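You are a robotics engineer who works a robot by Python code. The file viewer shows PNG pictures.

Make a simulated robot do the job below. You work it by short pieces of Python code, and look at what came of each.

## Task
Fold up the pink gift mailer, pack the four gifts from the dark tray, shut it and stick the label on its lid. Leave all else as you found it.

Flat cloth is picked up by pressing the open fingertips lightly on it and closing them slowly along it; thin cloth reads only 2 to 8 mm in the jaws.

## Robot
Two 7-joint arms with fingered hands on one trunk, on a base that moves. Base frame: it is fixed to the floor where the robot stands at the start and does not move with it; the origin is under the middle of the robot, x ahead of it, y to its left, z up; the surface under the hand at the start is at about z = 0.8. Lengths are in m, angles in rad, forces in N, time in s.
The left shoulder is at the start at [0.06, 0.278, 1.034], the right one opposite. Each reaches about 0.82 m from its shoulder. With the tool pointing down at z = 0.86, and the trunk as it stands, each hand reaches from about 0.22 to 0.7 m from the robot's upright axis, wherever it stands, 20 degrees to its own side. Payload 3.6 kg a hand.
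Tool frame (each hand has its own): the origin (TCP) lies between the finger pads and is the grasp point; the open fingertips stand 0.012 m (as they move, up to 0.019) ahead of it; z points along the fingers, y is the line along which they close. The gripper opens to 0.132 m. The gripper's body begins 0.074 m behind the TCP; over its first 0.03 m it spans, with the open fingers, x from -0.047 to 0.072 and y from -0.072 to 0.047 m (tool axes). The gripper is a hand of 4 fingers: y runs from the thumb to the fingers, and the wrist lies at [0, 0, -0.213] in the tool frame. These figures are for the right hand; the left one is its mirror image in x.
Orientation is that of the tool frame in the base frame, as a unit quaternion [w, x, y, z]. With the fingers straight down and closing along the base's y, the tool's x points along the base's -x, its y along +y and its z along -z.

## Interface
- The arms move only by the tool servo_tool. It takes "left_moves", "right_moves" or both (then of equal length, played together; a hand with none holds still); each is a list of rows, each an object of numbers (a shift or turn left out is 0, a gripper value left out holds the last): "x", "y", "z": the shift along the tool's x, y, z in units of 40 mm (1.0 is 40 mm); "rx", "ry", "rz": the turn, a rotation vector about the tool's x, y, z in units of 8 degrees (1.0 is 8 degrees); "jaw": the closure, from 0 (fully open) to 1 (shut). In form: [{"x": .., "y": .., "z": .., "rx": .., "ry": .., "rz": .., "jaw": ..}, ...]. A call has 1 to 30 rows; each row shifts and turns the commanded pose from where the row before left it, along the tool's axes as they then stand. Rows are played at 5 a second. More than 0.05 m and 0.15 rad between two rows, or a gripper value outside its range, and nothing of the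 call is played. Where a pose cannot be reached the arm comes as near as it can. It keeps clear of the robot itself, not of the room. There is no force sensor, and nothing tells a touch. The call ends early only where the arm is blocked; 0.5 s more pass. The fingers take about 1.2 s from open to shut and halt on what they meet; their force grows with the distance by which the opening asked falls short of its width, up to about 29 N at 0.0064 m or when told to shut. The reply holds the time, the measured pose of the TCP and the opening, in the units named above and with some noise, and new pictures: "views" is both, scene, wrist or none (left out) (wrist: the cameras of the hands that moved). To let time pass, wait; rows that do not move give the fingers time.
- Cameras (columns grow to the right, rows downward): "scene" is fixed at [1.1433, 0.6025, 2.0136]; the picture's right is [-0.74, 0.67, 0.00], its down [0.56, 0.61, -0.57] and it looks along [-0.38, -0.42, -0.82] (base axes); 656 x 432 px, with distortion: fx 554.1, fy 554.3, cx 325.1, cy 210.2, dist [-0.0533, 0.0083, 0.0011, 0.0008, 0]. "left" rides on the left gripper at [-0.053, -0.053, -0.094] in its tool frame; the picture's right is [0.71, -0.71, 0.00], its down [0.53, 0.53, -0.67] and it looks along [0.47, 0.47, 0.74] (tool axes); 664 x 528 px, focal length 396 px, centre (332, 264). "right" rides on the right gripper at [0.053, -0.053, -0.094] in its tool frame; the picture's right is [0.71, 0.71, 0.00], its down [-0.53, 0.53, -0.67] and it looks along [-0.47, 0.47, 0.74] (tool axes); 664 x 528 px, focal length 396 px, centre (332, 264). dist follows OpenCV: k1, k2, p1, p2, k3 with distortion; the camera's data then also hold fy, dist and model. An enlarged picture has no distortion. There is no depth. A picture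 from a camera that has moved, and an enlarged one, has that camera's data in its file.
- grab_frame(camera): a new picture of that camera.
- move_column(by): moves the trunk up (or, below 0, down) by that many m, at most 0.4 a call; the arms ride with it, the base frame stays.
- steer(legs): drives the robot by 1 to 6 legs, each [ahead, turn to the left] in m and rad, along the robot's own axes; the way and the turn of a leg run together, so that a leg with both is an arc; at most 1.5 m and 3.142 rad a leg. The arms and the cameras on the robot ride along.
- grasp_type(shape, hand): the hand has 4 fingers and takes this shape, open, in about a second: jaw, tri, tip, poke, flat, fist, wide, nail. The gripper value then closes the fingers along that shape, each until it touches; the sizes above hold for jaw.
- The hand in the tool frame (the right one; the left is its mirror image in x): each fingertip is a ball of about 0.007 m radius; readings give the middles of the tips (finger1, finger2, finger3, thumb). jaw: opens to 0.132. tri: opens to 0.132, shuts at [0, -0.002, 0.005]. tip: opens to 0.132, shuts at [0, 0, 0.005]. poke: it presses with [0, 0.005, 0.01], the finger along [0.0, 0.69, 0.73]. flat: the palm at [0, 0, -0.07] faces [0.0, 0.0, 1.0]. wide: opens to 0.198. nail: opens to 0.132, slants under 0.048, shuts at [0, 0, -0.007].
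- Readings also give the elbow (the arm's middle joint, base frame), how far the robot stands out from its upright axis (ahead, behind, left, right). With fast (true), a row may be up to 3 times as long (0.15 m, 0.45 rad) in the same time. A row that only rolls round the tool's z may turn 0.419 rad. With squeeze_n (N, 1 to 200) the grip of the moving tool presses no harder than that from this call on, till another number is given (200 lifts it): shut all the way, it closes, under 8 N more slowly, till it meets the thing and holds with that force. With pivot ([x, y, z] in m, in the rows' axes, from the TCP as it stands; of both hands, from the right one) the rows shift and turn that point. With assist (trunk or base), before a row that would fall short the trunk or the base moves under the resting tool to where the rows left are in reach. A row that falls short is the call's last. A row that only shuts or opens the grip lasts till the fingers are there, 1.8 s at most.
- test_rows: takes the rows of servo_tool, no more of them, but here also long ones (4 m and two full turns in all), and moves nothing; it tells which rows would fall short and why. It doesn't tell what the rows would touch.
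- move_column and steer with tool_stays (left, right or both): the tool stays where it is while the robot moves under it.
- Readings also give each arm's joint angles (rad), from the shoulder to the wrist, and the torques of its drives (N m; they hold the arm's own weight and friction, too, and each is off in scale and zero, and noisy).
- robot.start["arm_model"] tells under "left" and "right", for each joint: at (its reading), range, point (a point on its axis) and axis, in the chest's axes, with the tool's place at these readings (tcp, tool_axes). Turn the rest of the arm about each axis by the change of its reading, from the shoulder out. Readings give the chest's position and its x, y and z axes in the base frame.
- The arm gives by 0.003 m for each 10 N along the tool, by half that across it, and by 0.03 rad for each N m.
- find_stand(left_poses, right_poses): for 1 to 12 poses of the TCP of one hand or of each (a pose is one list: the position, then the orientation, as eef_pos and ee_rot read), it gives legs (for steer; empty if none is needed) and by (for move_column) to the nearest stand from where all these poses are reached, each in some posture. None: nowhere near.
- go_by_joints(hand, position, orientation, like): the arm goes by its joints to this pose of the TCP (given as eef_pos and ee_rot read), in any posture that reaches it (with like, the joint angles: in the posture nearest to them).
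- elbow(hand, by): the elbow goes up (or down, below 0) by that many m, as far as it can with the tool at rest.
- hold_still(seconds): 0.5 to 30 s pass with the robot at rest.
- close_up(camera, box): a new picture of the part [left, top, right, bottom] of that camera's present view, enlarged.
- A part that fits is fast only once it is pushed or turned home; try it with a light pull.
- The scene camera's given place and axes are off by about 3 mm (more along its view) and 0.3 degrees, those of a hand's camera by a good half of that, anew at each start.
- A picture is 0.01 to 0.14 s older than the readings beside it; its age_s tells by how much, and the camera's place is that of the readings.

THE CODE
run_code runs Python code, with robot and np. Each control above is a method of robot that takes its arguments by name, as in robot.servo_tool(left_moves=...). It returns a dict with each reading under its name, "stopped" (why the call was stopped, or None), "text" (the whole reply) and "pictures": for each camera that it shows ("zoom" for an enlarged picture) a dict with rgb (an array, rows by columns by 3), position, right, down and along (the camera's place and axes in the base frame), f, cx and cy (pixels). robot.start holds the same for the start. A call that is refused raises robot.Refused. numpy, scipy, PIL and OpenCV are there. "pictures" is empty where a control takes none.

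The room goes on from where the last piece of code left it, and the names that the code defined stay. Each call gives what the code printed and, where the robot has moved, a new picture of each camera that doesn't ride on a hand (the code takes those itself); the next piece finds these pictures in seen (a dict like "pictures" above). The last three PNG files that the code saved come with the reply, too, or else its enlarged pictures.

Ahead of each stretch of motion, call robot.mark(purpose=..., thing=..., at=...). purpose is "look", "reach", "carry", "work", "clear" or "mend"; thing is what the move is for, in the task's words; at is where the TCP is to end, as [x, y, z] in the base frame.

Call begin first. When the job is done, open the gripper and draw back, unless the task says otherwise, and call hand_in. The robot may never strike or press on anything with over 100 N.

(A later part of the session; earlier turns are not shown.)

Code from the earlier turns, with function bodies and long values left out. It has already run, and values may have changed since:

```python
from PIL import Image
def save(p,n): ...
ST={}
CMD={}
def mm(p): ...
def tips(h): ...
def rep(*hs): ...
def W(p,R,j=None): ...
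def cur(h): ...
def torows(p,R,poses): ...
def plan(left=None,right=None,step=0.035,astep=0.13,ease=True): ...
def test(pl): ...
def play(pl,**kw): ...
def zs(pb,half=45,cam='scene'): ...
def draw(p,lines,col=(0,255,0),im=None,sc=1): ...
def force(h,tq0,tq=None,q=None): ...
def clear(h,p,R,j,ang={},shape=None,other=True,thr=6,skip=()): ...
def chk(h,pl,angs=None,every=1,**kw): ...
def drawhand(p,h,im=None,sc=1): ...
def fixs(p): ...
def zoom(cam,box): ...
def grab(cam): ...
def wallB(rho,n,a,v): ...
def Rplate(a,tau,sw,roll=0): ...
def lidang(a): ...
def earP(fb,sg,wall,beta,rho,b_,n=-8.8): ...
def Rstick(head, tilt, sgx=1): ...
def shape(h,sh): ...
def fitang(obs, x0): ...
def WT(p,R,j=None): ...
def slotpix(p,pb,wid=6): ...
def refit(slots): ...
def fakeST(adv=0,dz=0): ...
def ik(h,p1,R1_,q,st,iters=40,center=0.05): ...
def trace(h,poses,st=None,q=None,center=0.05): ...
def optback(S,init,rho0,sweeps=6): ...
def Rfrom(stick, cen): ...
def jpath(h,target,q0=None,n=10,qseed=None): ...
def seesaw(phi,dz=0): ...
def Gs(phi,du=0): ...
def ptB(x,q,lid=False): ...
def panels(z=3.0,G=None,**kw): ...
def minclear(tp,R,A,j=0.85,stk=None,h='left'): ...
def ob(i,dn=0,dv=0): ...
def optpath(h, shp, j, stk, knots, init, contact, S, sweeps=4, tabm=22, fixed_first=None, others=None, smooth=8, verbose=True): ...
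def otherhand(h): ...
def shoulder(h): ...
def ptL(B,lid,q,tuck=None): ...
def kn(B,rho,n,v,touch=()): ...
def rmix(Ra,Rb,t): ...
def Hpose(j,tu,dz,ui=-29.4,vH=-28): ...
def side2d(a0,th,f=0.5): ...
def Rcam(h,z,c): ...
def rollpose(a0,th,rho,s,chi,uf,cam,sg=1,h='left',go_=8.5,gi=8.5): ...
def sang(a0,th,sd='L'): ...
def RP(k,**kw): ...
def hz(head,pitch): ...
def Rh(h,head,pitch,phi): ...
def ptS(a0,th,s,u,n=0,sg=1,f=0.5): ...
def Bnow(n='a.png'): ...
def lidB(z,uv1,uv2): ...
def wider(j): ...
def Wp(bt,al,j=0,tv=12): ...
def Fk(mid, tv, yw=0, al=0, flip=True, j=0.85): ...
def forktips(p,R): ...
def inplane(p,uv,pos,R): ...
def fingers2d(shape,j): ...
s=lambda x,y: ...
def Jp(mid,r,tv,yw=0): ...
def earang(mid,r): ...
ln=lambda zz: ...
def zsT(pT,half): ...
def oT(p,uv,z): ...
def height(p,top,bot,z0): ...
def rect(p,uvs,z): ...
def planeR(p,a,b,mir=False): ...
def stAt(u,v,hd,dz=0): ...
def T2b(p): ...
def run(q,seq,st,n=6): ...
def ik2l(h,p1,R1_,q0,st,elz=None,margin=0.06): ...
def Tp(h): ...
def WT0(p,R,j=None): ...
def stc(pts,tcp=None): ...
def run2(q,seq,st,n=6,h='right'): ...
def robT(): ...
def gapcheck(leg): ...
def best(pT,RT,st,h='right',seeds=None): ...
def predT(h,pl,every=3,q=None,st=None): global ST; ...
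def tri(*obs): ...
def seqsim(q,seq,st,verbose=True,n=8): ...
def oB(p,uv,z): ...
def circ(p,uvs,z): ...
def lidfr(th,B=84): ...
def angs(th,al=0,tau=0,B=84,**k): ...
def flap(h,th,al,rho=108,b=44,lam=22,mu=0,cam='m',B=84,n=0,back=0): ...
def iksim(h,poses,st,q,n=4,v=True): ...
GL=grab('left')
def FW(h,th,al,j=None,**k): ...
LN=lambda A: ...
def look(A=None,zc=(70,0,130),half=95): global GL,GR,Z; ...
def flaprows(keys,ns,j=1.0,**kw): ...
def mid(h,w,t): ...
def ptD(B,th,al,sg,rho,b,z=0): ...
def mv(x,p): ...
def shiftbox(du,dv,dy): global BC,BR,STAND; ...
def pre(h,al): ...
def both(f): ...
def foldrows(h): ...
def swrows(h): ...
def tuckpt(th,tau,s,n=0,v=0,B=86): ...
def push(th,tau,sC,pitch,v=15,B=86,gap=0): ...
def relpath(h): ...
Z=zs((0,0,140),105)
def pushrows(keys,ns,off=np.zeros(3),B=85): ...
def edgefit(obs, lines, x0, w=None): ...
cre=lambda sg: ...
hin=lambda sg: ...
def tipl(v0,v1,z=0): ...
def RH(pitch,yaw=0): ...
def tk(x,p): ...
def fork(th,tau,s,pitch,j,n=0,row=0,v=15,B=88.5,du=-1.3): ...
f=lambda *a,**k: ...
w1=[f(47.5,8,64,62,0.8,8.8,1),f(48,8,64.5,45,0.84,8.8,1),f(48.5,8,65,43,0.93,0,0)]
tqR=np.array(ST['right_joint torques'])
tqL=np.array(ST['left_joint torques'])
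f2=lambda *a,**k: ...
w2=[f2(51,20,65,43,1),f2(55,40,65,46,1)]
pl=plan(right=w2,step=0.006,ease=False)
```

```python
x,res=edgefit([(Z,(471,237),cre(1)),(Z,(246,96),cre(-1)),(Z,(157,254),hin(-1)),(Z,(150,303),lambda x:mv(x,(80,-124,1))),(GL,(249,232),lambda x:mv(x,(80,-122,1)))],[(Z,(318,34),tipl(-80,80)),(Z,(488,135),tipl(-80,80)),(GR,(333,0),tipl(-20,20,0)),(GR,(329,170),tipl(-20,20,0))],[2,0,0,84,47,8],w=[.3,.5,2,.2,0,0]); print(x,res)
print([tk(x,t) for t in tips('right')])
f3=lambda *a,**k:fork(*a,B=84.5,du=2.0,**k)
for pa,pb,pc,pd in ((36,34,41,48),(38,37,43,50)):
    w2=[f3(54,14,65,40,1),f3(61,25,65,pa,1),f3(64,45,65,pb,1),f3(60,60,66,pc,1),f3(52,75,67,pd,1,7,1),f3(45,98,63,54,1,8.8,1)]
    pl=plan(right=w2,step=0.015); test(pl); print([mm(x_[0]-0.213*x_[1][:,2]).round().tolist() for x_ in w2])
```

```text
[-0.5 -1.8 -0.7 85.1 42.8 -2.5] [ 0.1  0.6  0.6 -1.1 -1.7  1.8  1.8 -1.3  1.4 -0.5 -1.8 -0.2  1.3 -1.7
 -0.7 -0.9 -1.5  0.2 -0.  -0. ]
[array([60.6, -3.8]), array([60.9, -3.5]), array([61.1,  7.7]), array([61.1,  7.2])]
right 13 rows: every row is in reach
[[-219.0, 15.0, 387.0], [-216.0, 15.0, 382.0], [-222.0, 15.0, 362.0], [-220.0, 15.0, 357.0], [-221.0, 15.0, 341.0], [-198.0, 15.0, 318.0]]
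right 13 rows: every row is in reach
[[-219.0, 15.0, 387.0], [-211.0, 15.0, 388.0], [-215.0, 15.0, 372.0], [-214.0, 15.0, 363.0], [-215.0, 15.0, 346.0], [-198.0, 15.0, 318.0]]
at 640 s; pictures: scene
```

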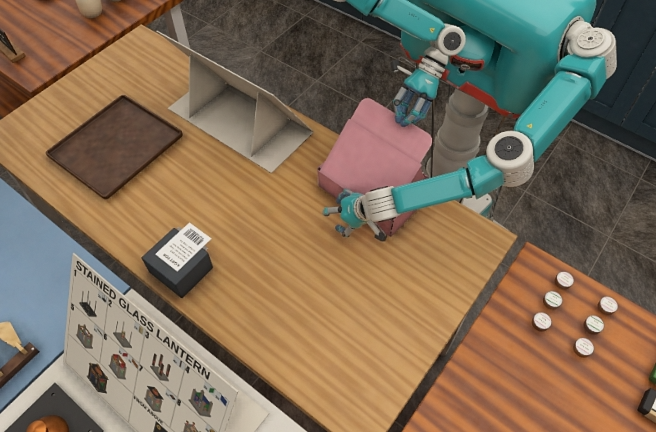

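```python
f3=lambda *a,**k:fork(*a,B=85,du=-0.5,**k)
w2=[f3(50,7,61,43,1),f3(56,17,61,39,1),f3(62,28,60.5,34,1),f3(64,42,59.5,33,1)]
pl=plan(right=w2,step=0.012,astep=0.07,ease=False); test(pl); print([mm(x_[0]-0.213*x_[1][:,2]).round().tolist() for x_ in w2])
t=robot.test_rows(right_moves=torows(*CMD['right'],pl['right']))['text']
if 'every row' in t:
    play(pl,squeeze_n=10); rep('right'); print(ST['right_fingertips'],force('right',tqR),force('left',tqL))
    look(angs(64,87,40,B=85),zc=(0,0,140),half=105)
```

```text
right 5 rows: every row is in reach
[[-218.0, 15.0, 389.0], [-218.0, 15.0, 384.0], [-218.0, 15.0, 373.0], [-221.0, 15.0, 360.0]]
t 641.9 stopped None
right [-47.9  16.1 249.3] z [ 0.84  0.   -0.55] y [-0.39  0.71 -0.59] gap 0.0118  err [-6.   1.1  4.8] rot 0.4 elbow [-114. -202.  520.]
   q [1.979, 0.29, -1.689, 2.203, 0.867, -1.669, 0.01] tq [5.27, 5.28, -0.17, -2.53, 0.16, 0.51, 0.05]
   tips [[-48.4, 11.3, 243.7], [-47.6, 20.9, 243.4], [-41.8, 23.0, 253.0], [-41.2, 9.9, 252.9]]
[[0.0069, 0.0001, 0.0026], [0.0, 0.0067, 0.0035], [-0.0094, 0.0003, 0.0031], [-0.0003, -0.0092, 0.0036]] [ 14.8   0.9 -16.9] [-8.2 -0.8  0.2]
at 642 s; pictures: scene, gr.png, gl.png, z.png
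```

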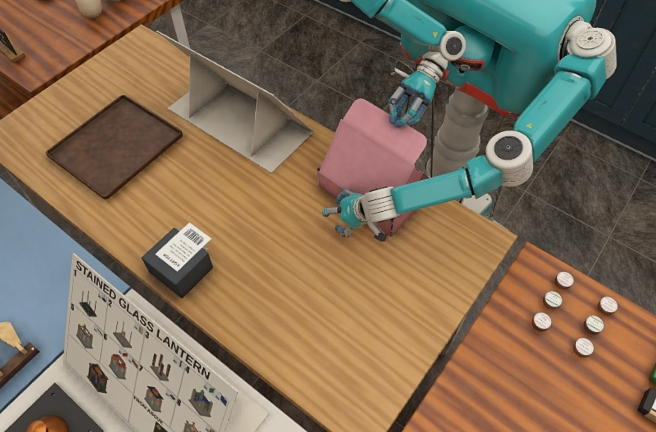

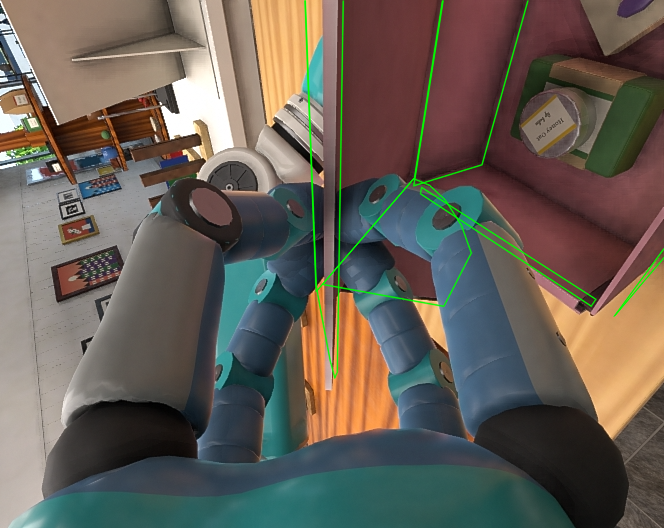

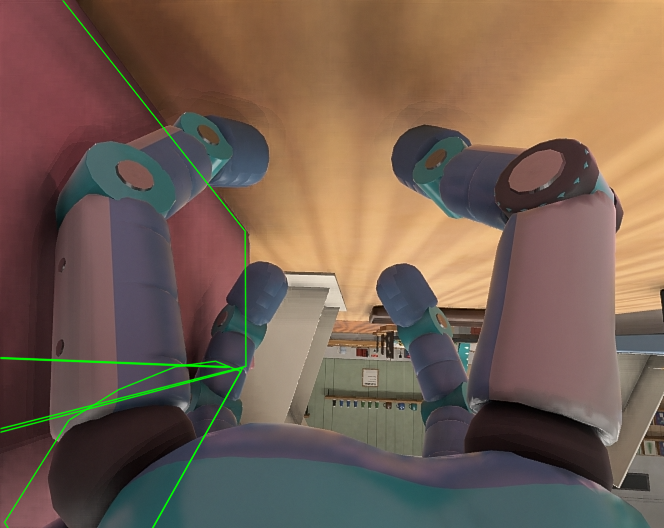

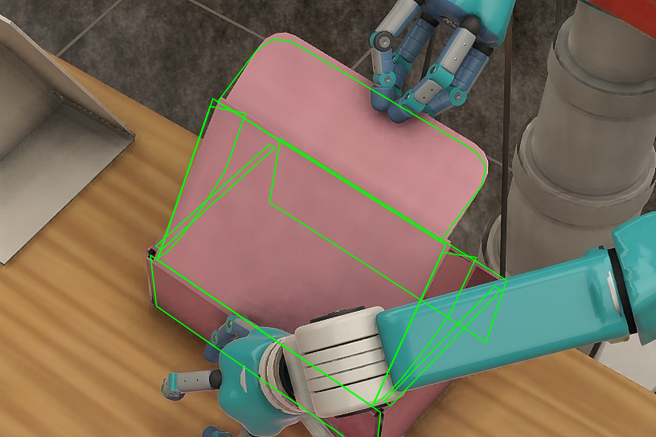

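```python
robot.mark(purpose='mend',thing="take the mailer's tuck flap anew, at a steeper hand angle",at=list(map(float,fork(57,18,50,100,0.76,8,1)[0])))
p,R=cur('right'); p1=p+np.array([-8,0,7.]); e=np.array([np.sin(np.radians(33)),0,np.cos(np.radians(33))])
play({'right':[W(p+(p1-p)*0.5,R,1.0),W(p1,R,1.0)]}); print(force('right',tqR),force('left',tqL))
p2=p1-e*9
play({'right':[W((p1+p2)/2,R,0.87),W(p2,R,0.78)]}); rep('right'); print(ST['right_fingertips'],force('right',tqR),force('left',tqL))
look(angs(58,87,22,B=86),zc=(0,0,140),half=105)
```

```text
[ 2.8 -2.  -2.6] [-1.9 -1.1 -0.8]
t 643.8 stopped None
right [-54.5  15.6 244.4] z [ 0.84 -0.   -0.55] y [-0.39  0.71 -0.59] gap 0.0302  err [0.3 0.6 0.4] rot 0.5 elbow [-110. -196.  517.]
   q [1.974, 0.265, -1.691, 2.218, 0.871, -1.702, 0.045] tq [8.01, 4.98, 5.4, -0.4, -0.49, -0.58, 0.06]
   tips [[-58.5, 2.8, 231.1], [-58.5, 29.8, 230.0], [-41.8, 31.0, 254.3], [-42.5, -0.4, 254.3]]
[[0.0185, 0.0003, 0.004], [0.0001, 0.0201, 0.0045], [-0.0217, 0.0002, 0.0051], [0.0007, -0.0218, 0.0046]] [ 1.2 -0.1 -1.5] [ 0.1 -1.6 -1.6]
at 644 s; pictures: scene, gr.png, gl.png, z.png
```

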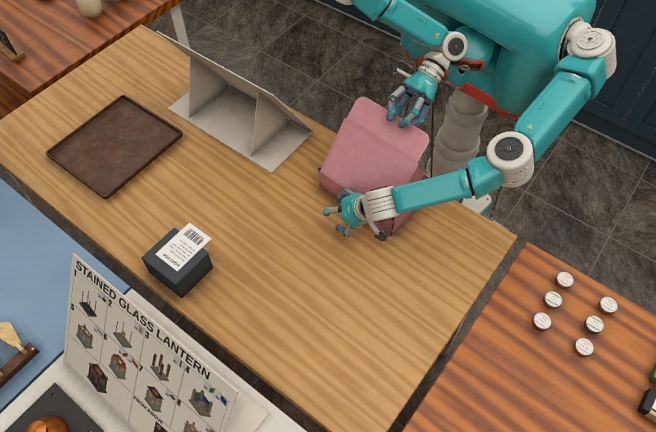

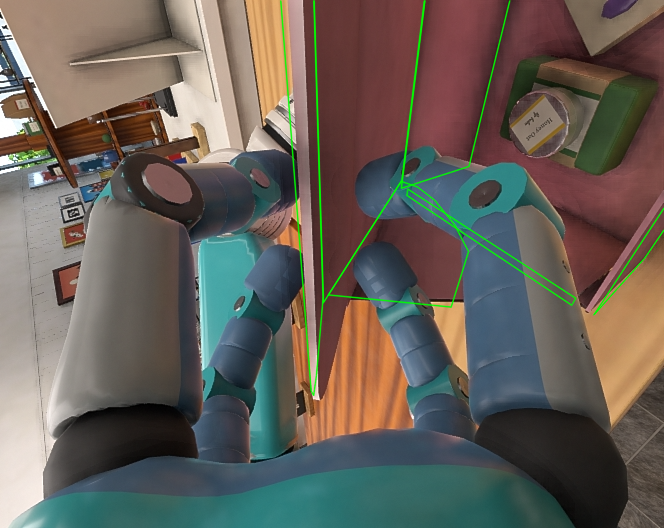

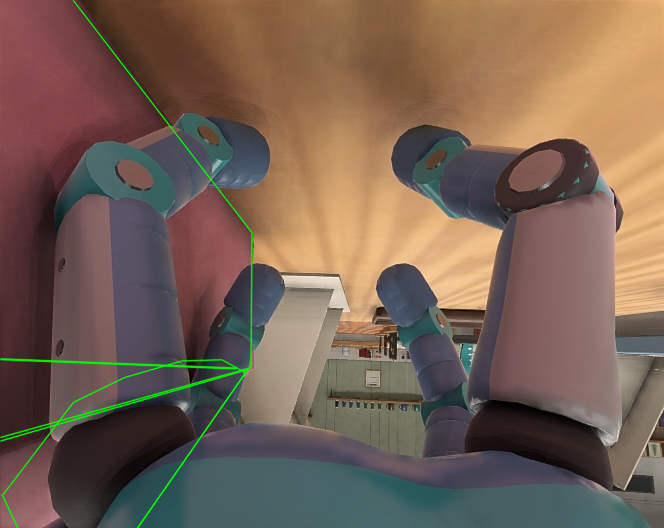

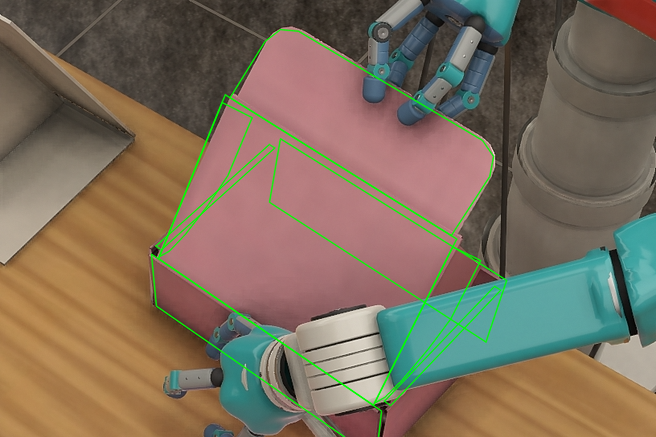

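```python
x,res=edgefit([(Z,(458,238),cre(1)),(Z,(231,98),cre(-1)),(Z,(158,254),hin(-1)),(Z,(150,302),lambda x:mv(x,(80,-124,1))),(GL,(250,232),lambda x:mv(x,(80,-122,1)))],[(Z,(305,30),tipl(-80,80)),(Z,(475,132),tipl(-80,80)),(GR,(289,0),tipl(-20,20,0)),(GR,(300,200),tipl(-20,20,0)),(GR,(303,0),tipl(-20,20,3))],[1,0,0,85,56,18],w=[.3,.5,2,.2,0,0]); print(x,res)
print([tk(x,t) for t in tips('right')])
```

```text
[-0.5 -0.6 -0.7 85.6 54.2 13. ] [ 0.6  0.8 -0.7 -4.6 -1.4  2.5  2.8  0.6  1.   0.7 -0.5  0.3  1.4 -0.2
 -1.3 -0.4 -0.3 -1.3  0.1 -0.  -0. ]
[array([ 56. , -15.6]), array([ 55.2, -16.4]), array([58.7, 12.8]), array([59.2, 12.4])]
at 644 s; pictures: none, as the robot has not moved
```

```python
f4=lambda *a,**k:fork(*a,B=85.5,du=-0.3,**k)
w1=[f4(51,13,58,60,0.78,9,1),f4(47,13,57,84,0.78,8.3,1),f4(45,13,56,97.5,0.78,8,1),f4(45,14,51,96.5,0.78,8,1)]
pl=plan(right=w1,step=0.012,astep=0.13); test(pl); play(pl); rep('right'); tqR=np.array(ST['right_joint torques'])
look(angs(45,87,14,B=85.5),zc=(0,0,140),half=105)
```

```text
right 12 rows: every row is in reach
t 646.7 stopped None
right [-77.7  15.  231.5] z [-0.12  0.   -0.99] y [-0.7   0.71  0.08] gap 0.029  err [1.1 0.  1.8] rot 0.4 elbow [ -93. -270.  466.]
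   q [1.728, 0.442, -1.365, 1.707, 1.85, -1.478, -0.827] tq [10.64, 4.79, 7.4, -0.06, -0.02, 0.22, 0.03]
   tips [[-93.3, 0.1, 228.1], [-93.5, 30.1, 228.3], [-64.3, 28.2, 225.1], [-64.7, 0.4, 225.1]]
at 647 s; pictures: scene, gr.png, gl.png, z.png
```

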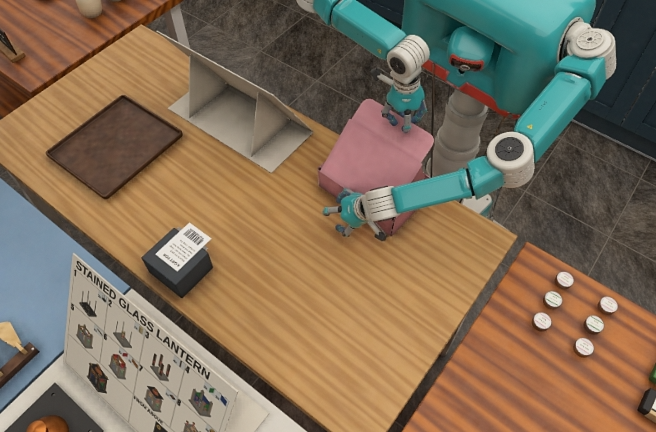

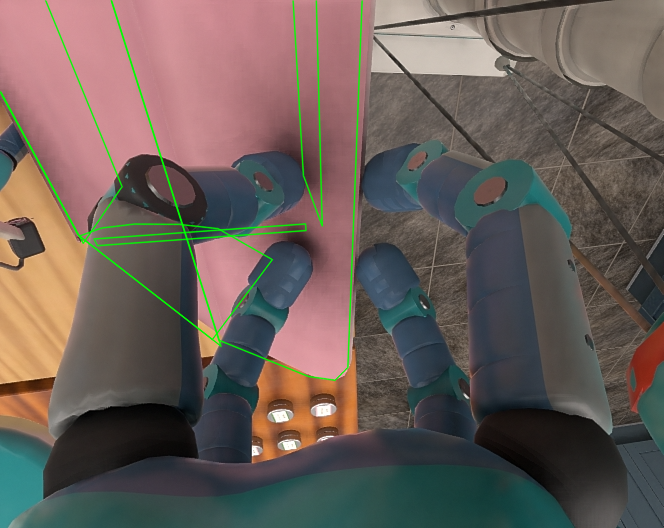

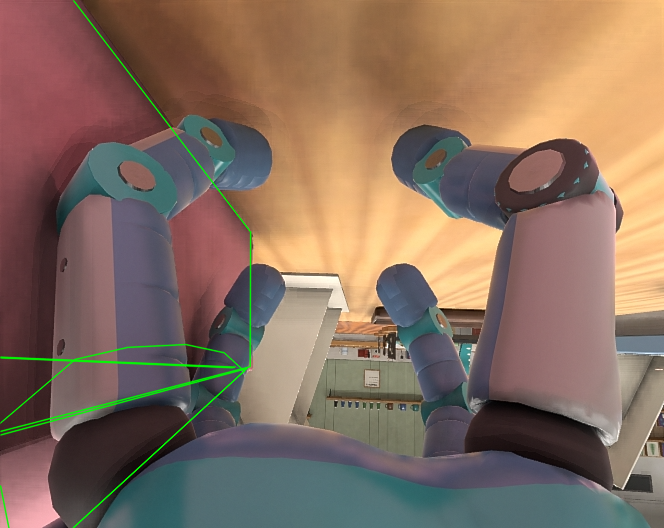

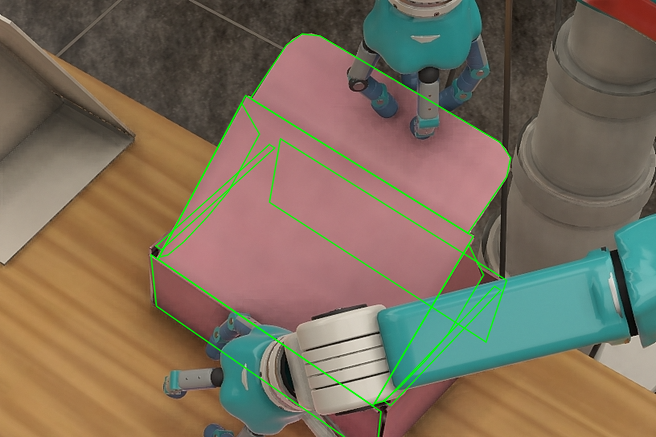

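```python
robot.mark(purpose='work',thing="fold the mailer lid's tuck flap",at=list(map(float,f4(40,97,46,52,0.78,8,1)[0])))
f5=lambda *a,**k:fork(*a,B=84.8,du=0,**k)
w1=[f5(45.5,22,50,89,0.78,8,1),f5(46.5,32,49,80,0.78,8,1),f5(48,48,48.5,65.5,0.78,8,1)]
pl=plan(right=w1,step=0.012,astep=0.08,ease=False); test(pl); play(pl); rep('right'); print(force('right',tqR),force('left',tqL))
look(angs(48,87,48,B=85),zc=(0,0,140),half=105)
```

```text
right 7 rows: every row is in reach
t 648.6 stopped None
right [-81.1  16.7 202.5] z [ 0.41  0.   -0.91] y [-0.64  0.71 -0.29] gap 0.0298  err [0.9 1.7 0.9] rot 0.4 elbow [ -99. -247.  498.]
   q [1.838, 0.4, -1.545, 2.08, 1.288, -1.395, -0.305] tq [8.4, 4.24, 6.45, -0.48, 0.02, -0.16, -0.03]
   tips [[-93.3, 1.1, 191.9], [-93.0, 31.8, 191.6], [-65.1, 31.6, 204.9], [-66.6, 2.1, 203.7]]
[ 1.9 -0.8 -4.6] [ 0.4 -0.9 -1.2]
at 649 s; pictures: scene, gr.png, gl.png, z.png
```

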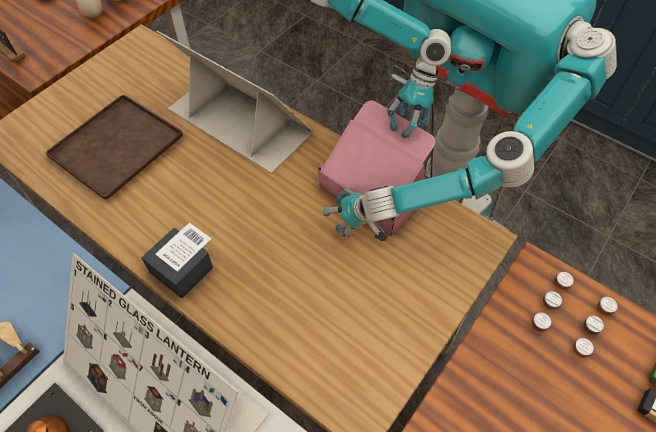

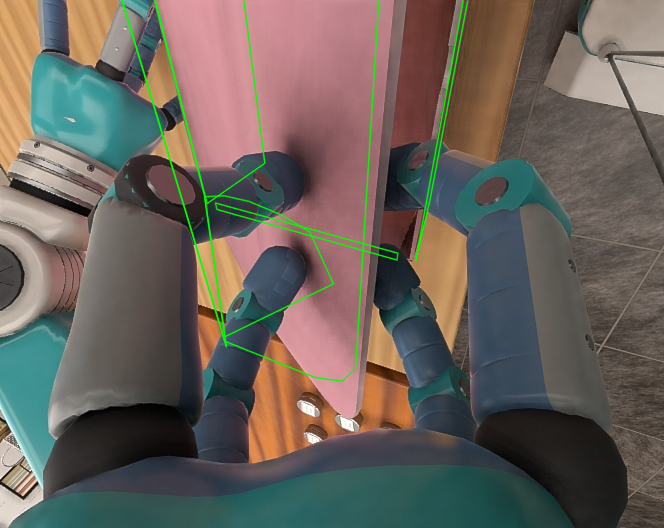

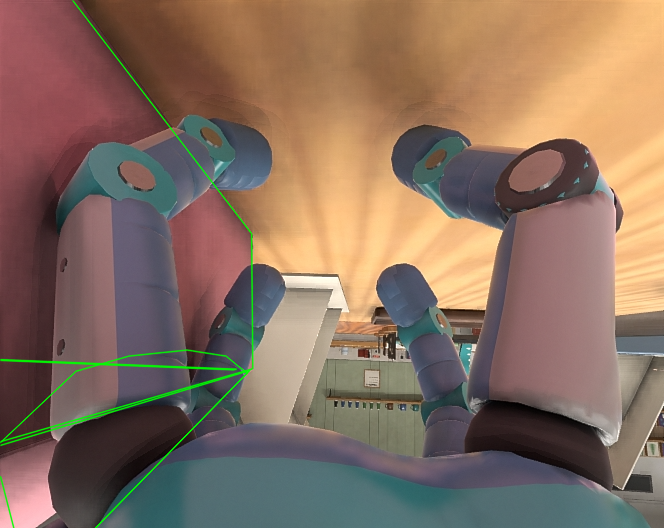

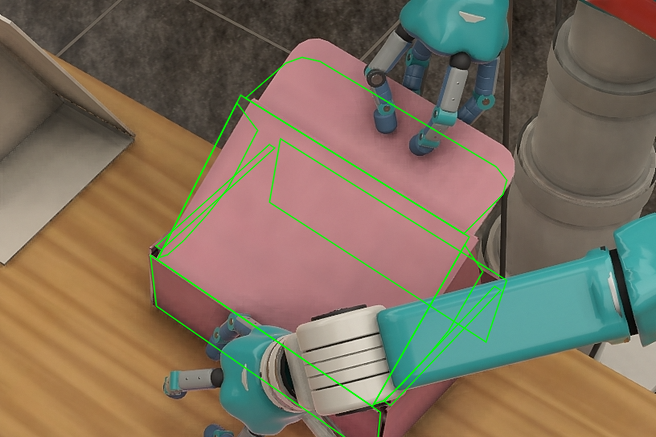

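```python
x,res=edgefit([(Z,(477,238),cre(1)),(Z,(252,98),cre(-1)),(Z,(160,253),hin(-1)),(Z,(150,302),lambda x:mv(x,(80,-124,1))),(GL,(250,234),lambda x:mv(x,(80,-122,1)))],[(Z,(330,43),tipl(-80,80)),(Z,(500,140),tipl(-80,80)),(GR,(395,0),tipl(-20,20,0)),(GR,(378,200),tipl(-20,20,0)),(GR,(408,0),tipl(-20,20,3))],[0,0,0,85,42,25],w=[.3,.5,2,.2,0,0]); print(x,res)
print([tk(x,t) for t in tips('right')])
a=zoom('right',[230,120,470,320]); save(a,'gr.png')
```

```text
[-0.9 -0.9 -0.4 85.9 39.8 12.5] [-0.4 -0.7 -0.1 -1.7 -2.7  3.   2.7  0.9  0.9 -0.5 -3.   1.  -0.5  1.
 -0.3 -0.3 -0.4 -0.8  0.2 -0.  -0. ]
[array([ 57.2, -15.6]), array([ 56.8, -15.7]), array([38.1,  8.9]), array([38.9,  7.2])]
at 649 s; pictures: gr.png
```

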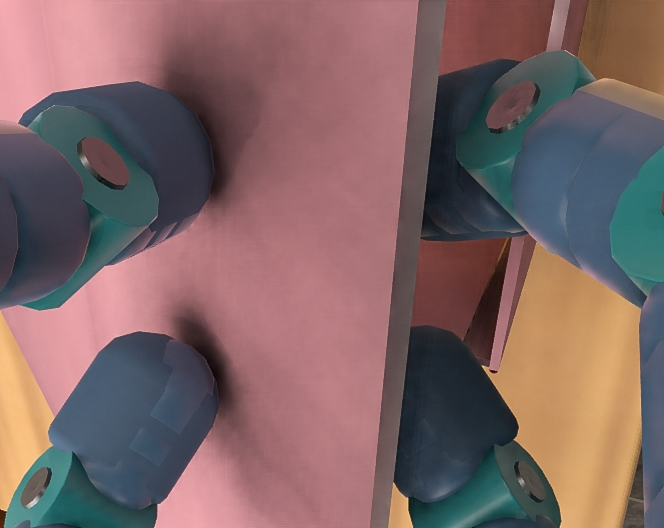

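```python
robot.mark(purpose='mend',thing="set the fingertips on the tuck flap's edge again",at=list(map(float,fork(42,12.5,70,91,0.96,8,1)[0])))
f6=lambda *a,**k:fork(*a,B=85.9,du=-0.9,**k)
w1=[f6(41,12.5,58,69,0.78,8,1),f6(42,12.5,67,88,0.8,8,1),f6(42,12.5,69.5,91,0.96,8,1)]
pl=plan(right=w1,step=0.01,astep=0.13); pl['right']+= [pl['right'][-1]]; play(pl); rep('right'); print(ST['right_fingertips']); tqR=np.array(ST['right_joint torques'])
look(angs(42,87,12.5,B=85.9),zc=(0,0,140),half=105)
GZ=zoom('right',[250,130,430,310]); save(GZ,'gl.png')
```

```text
t 650.9 stopped None
right [-94.9  15.8 230.8] z [-0.02 -0.   -1.  ] y [-0.7   0.71  0.01] gap 0.0104  err [-0.2  0.8  0.5] rot 0.4 elbow [ -98. -273.  476.]
   q [1.756, 0.452, -1.375, 1.833, 1.77, -1.44, -0.702] tq [10.18, 4.12, 7.47, -0.09, 0.08, 0.05, 0.05]
   tips [[-99.5, 11.1, 227.9], [-99.9, 21.4, 228.0], [-90.0, 21.6, 227.8], [-89.5, 9.9, 228.4]]
[[0.0065, -0.0002, 0.003], [-0.0004, 0.0074, 0.0029], [-0.0076, 0.0006, 0.0029], [0.0003, -0.0081, 0.0023]]
at 651 s; pictures: scene, gr.png, z.png, gl.png
```

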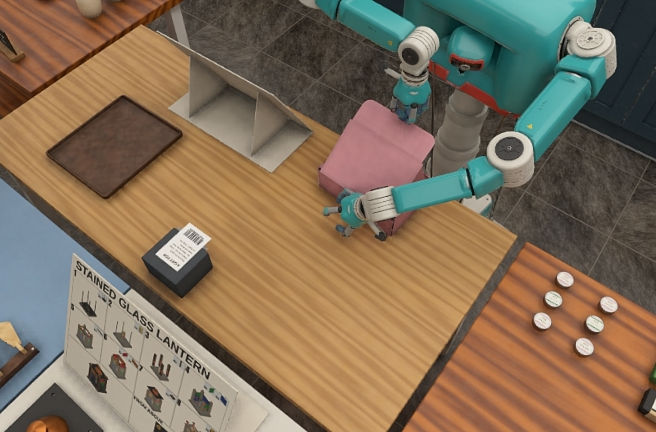

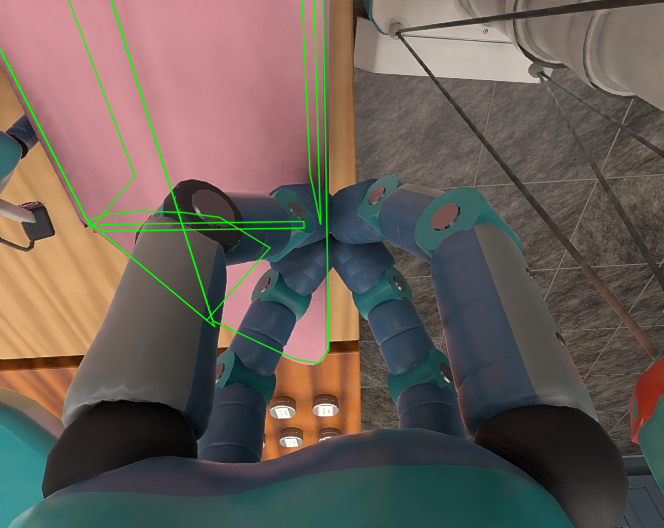

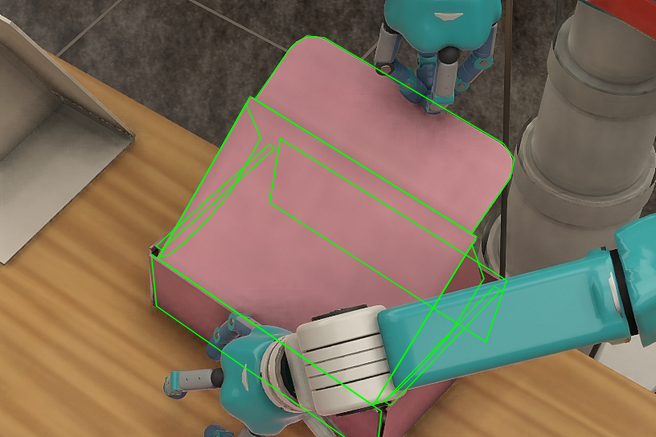

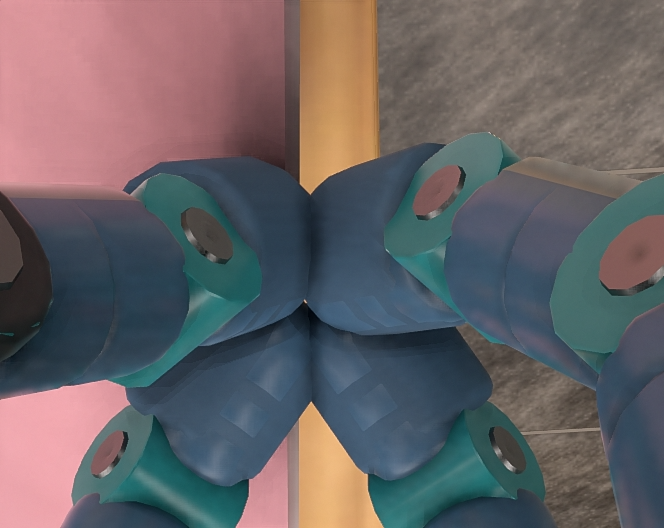

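```python
robot.mark(purpose='work',thing="fold the mailer lid's tuck flap",at=list(map(float,f4(40,97,60,52,0.96,8,1)[0])))
f7=lambda th,tau,s,pit,**k:fork(th,tau,s,pit,0.96,7,1,**{**dict(B=85,du=-0.3),**k})
w1=[f7(42,13,66,90),f7(43,26,65,82),f7(45,42,65,69)]
pl=plan(right=w1,step=0.005,astep=0.08,ease=False); play(pl); rep('right'); print(force('right',tqR),force('left',tqL))
look(angs(45,87,40,B=85),zc=(0,0,140),half=105)
GZ=zoom('right',[250,130,430,310]); save(GZ,'gl.png')
```

```text
t 652.8 stopped None
right [-103.1   16.4  207.9] z [ 0.34  0.01 -0.94] y [-0.67  0.71 -0.24] gap 0.0061  err [-6.4  1.4  5.5] rot 0.9 elbow [ -98. -251.  498.]
   q [1.845, 0.408, -1.515, 2.101, 1.372, -1.384, -0.314] tq [8.04, 6.71, 2.78, -3.01, -1.64, -1.22, 0.02]
   tips [[-107.4, 9.1, 200.7], [-107.4, 23.8, 201.4], [-94.1, 24.0, 205.5], [-95.8, 9.3, 206.1]]
[ 14.   -1.6 -12.2] [-3.8 -1.7 -1.7]
at 653 s; pictures: scene, gr.png, z.png, gl.png
```

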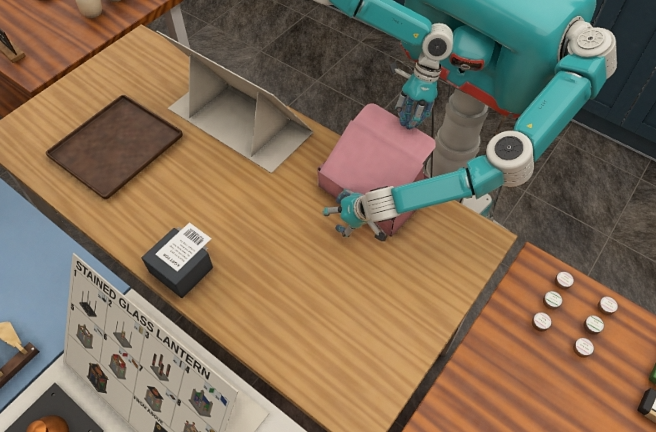

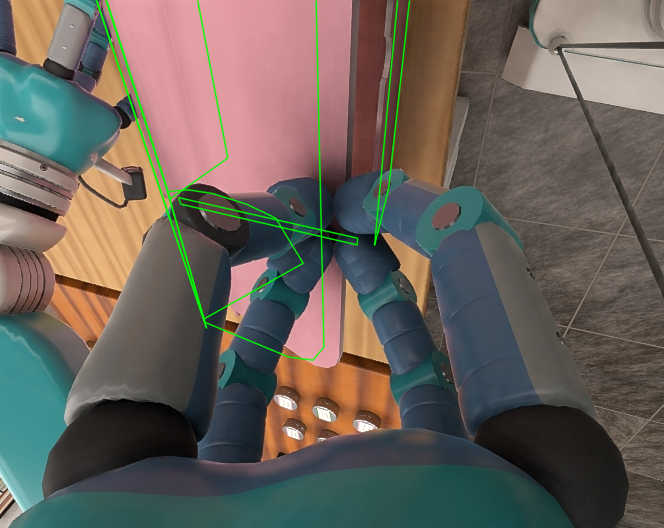

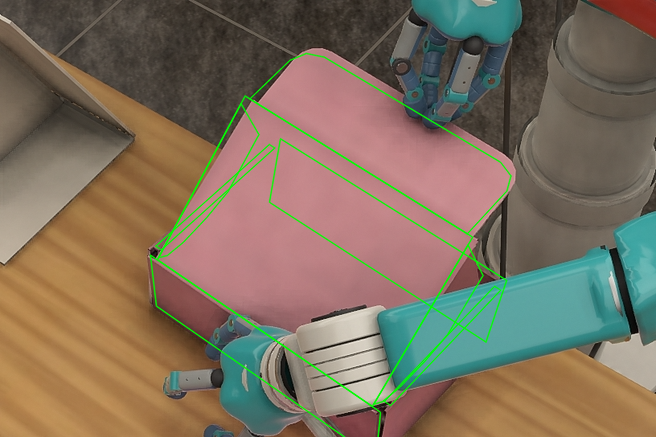

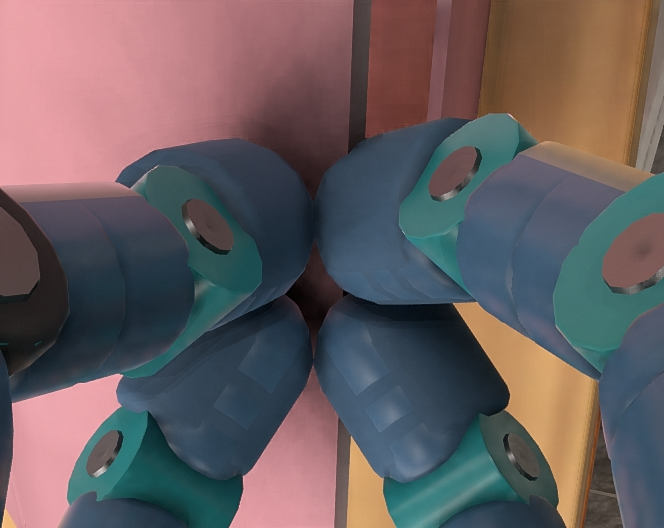

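```python
Zc=zs((-50,113,180),40); save(Zc,'z1.png'); Zd=zs((-50,-113,180),40); save(Zd,'z2.png')
x,res=edgefit([(Z,(477,239),cre(1)),(Z,(254,100),cre(-1)),(Z,(157,254),hin(-1)),(Z,(149,303),lambda x:mv(x,(80,-124,1))),(GL,(250,232),lambda x:mv(x,(80,-122,1)))],[(Z,(330,51),tipl(-80,80)),(Z,(500,152),tipl(-80,80)),(GR,(352,0),tipl(-20,20,0)),(GR,(344,170),tipl(-20,20,0)),(GR,(361,0),tipl(-20,20,3))],[0,0,0,85,42,25],w=[.3,.5,2,.2,0,0]); print(x,res)
print([tk(x,t) for t in tips('right')]); print(ST['right_fingertips'])
```

```text
[ 0.6 -0.5 -0.9 85.6 39.1 24.8] [-1.3  1.3 -1.3 -2.3 -0.8  2.4  3.2 -0.1  1.5 -0.5 -2.4  0.1 -0.6 -1.3
  1.2  0.2 -0.2 -1.8  0.1 -0.  -0. ]
[array([76.1,  4. ]), array([76.3,  4.7]), array([64.4, 11.9]), array([66.2, 12.1])]
[[0.0098, -0.0006, 0.0052], [-0.0008, 0.0097, 0.0047], [-0.0108, -0.0001, 0.0054], [0.0006, -0.0094, 0.0042]]
at 653 s; pictures: z1.png, z2.png
```

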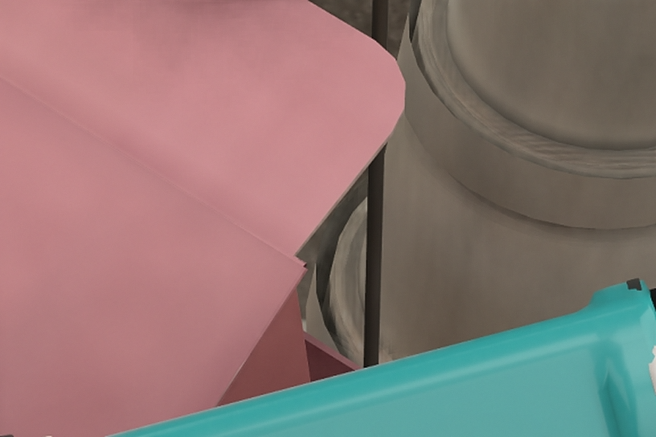

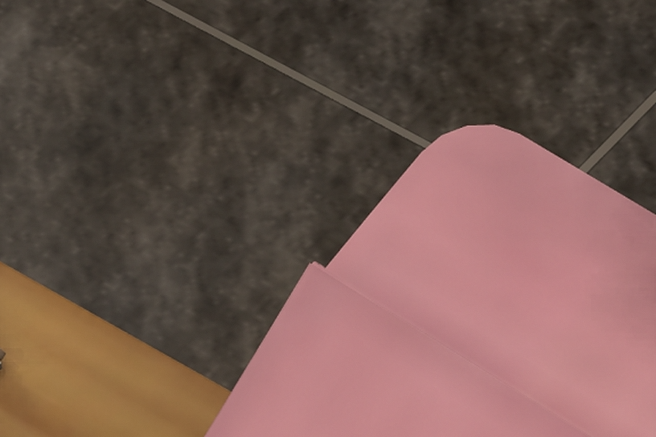

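```python
w1=[f7(46.5,52,65,63),f7(48,62,65,57)]
pl=plan(right=w1,step=0.007,astep=0.08,ease=False); test(pl); play(pl); rep('right'); print(force('right',tqR),force('left',tqL))
look(angs(45,87,52,B=85),zc=(0,0,140),half=105)
GZ=zoom('right',[250,130,430,310]); save(GZ,'g2.png')
Image.fromarray(draw(GR,LN(angs(45,87,52,B=85)))).save('gr.png'); Image.fromarray(draw(Z,LN(angs(45,87,52,B=85)))).save('z.png')
```

```text
right 3 rows: every row is in reach
t 654.0 stopped None
right [-95.9  16.6 190. ] z [ 0.54  0.01 -0.84] y [-0.6   0.71 -0.38] gap 0.0051  err [-4.5  1.6  3.1] rot 0.6 elbow [-102. -226.  494.]
   q [1.866, 0.323, -1.621, 2.176, 1.121, -1.457, -0.099] tq [8.23, 6.38, 3.8, -1.77, -0.74, -1.25, 0.0]
   tips [[-99.2, 8.7, 180.2], [-100.1, 24.3, 181.1], [-86.5, 24.2, 189.6], [-88.3, 9.6, 189.8]]
[10.6 -2.6 -7.9] [-4.  -1.3 -1.6]
at 654 s; pictures: scene, g2.png, gr.png, z.png
```

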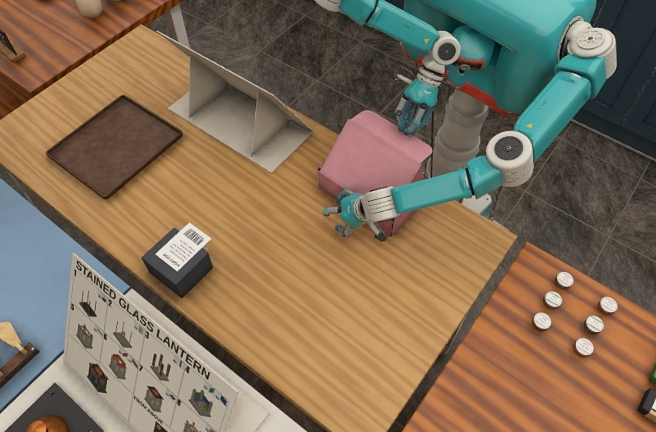

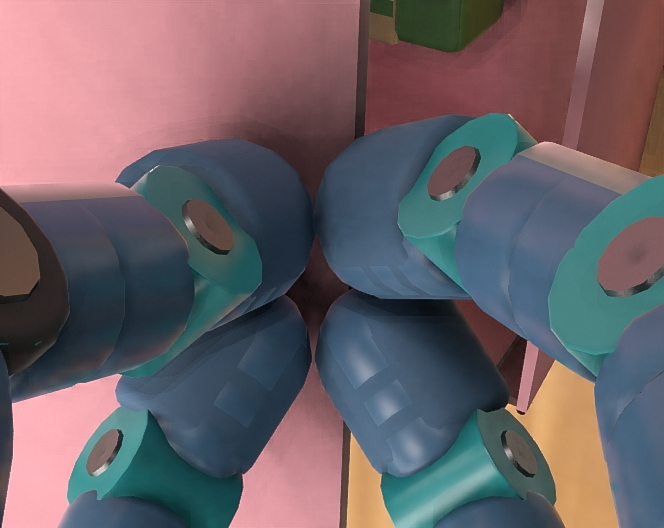

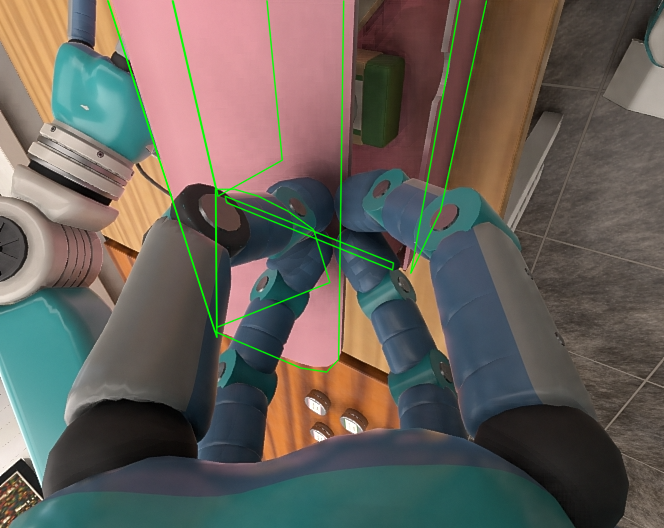

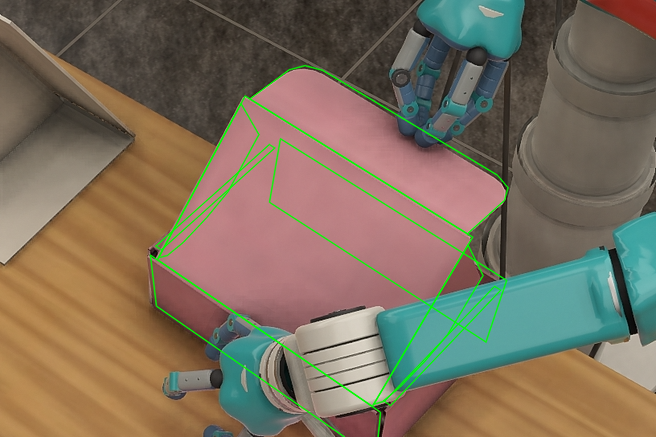

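```python
w1=[f7(47.5,73,64.5,54),f7(46.5,85,63.5,51)]
pl=plan(right=w1,step=0.008,astep=0.08,ease=False); test(pl); play(pl); rep('right'); print(force('right',tqR),force('left',tqL))
look(angs(45,87,80,B=85),zc=(0,0,140),half=105)
Image.fromarray(draw(GR,LN(angs(45,87,80,B=85)),sc=1.5)).save('gr.png')
```

```text
right 4 rows: every row is in reach
t 655.4 stopped None
right [-82.7  16.2 158.9] z [ 0.62  0.   -0.78] y [-0.55  0.71 -0.44] gap 0.0052  err [0.9 1.2 0.7] rot 0.4 elbow [ -96. -204.  471.]
   q [1.827, 0.244, -1.731, 2.15, 0.948, -1.499, -0.005] tq [8.27, 5.98, 4.92, -0.16, -0.5, -0.36, -0.02]
   tips [[-84.5, 9.2, 151.3], [-83.7, 22.2, 151.9], [-74.5, 23.2, 158.2], [-75.2, 9.1, 159.5]]
[ 6.  -0.9 -5.6] [-3.4 -0.5 -1.5]
at 656 s; pictures: scene, gl.png, z.png, gr.png
```

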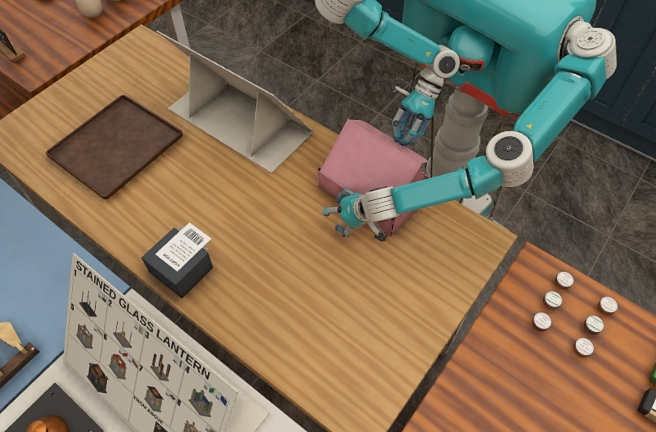

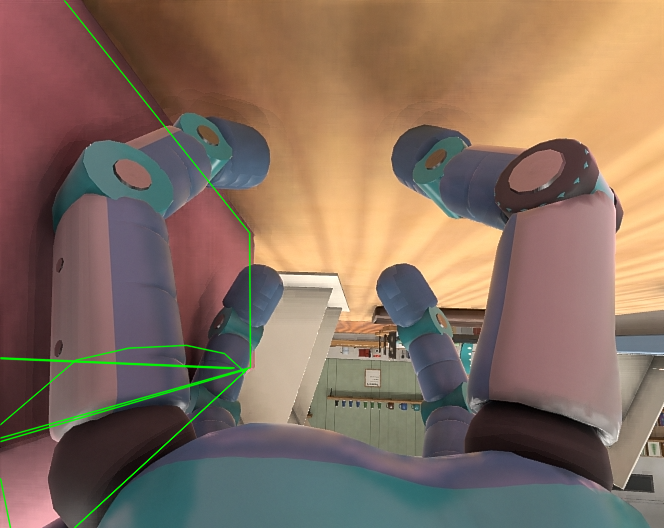

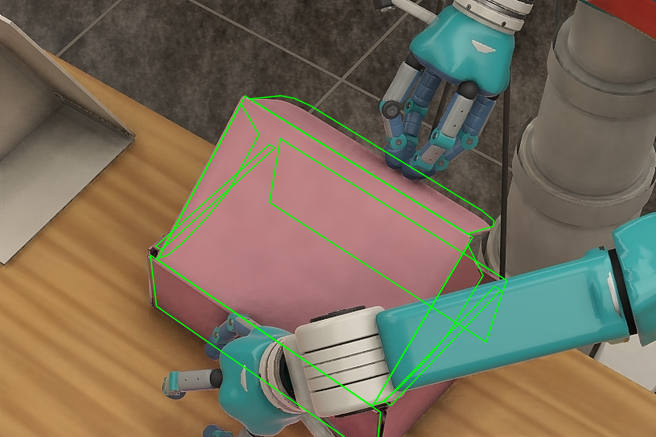

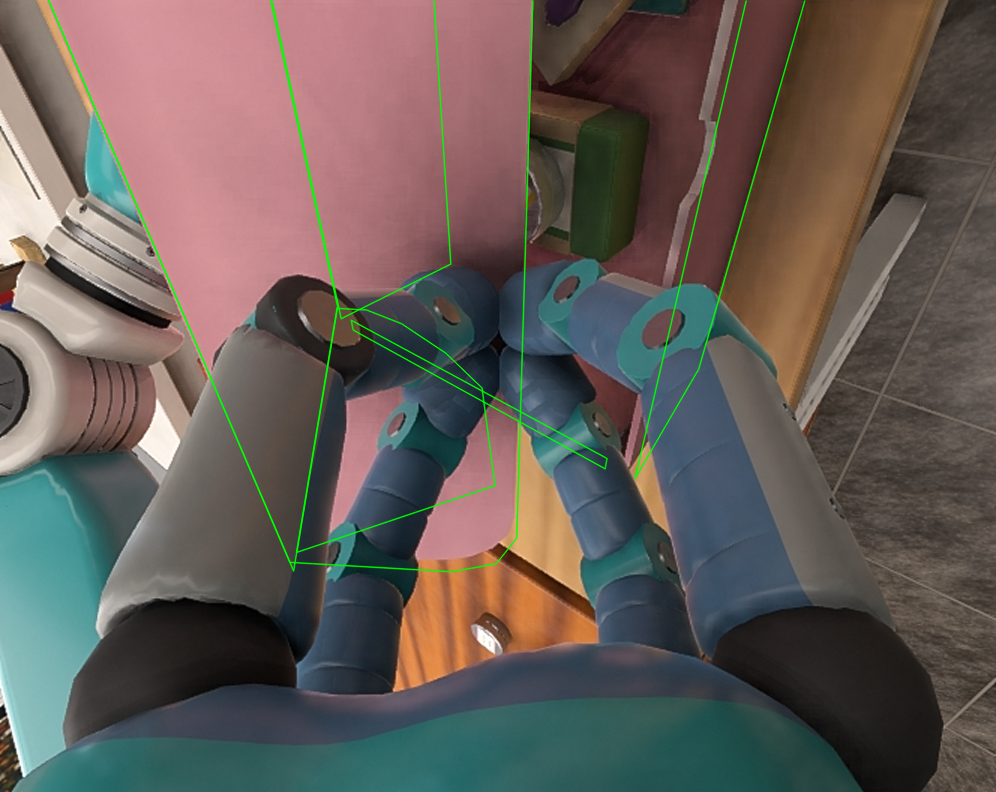

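```python
g=lambda th,tau,s,pit,j,row,n=7.8:fork(th,tau,s,pit,j,n,row,B=85.3,du=0)
w1=[g(43,70,58,63,0.96,1),g(41,58,62,71,0.9,-1),g(41,56,50,73,0.46,-1)]
pl=plan(right=w1,step=0.01,astep=0.1); pl['right']+=[pl['right'][-1]]; test(pl); play(pl); rep('right'); print(force('right',tqR),force('left',tqL))
A=angs(41,87,56,B=85.3,F=86.5); look(A,zc=(0,0,140),half=105)
```

```text
right 10 rows: every row is in reach
t 658.0 stopped None
right [-54.6  16.7 191. ] z [ 0.29 -0.01 -0.96] y [-0.68  0.71 -0.21] gap 0.0748  err [-0.1  1.7  0.9] rot 0.5 elbow [ -99. -257.  485.]
   q [1.812, 0.422, -1.559, 1.92, 1.426, -1.307, -0.52] tq [9.07, 6.01, 6.48, -0.48, -0.43, -0.35, 0.03]
   tips [[-86.1, -16.9, 176.4], [-84.2, 48.4, 177.0], [-23.0, 48.0, 195.5], [-23.8, -14.5, 194.9]]
[ 3.3 -1.6 -2.2] [-1.3 -1.7 -2. ]
at 658 s; pictures: scene, gr.png, gl.png, z.png
```

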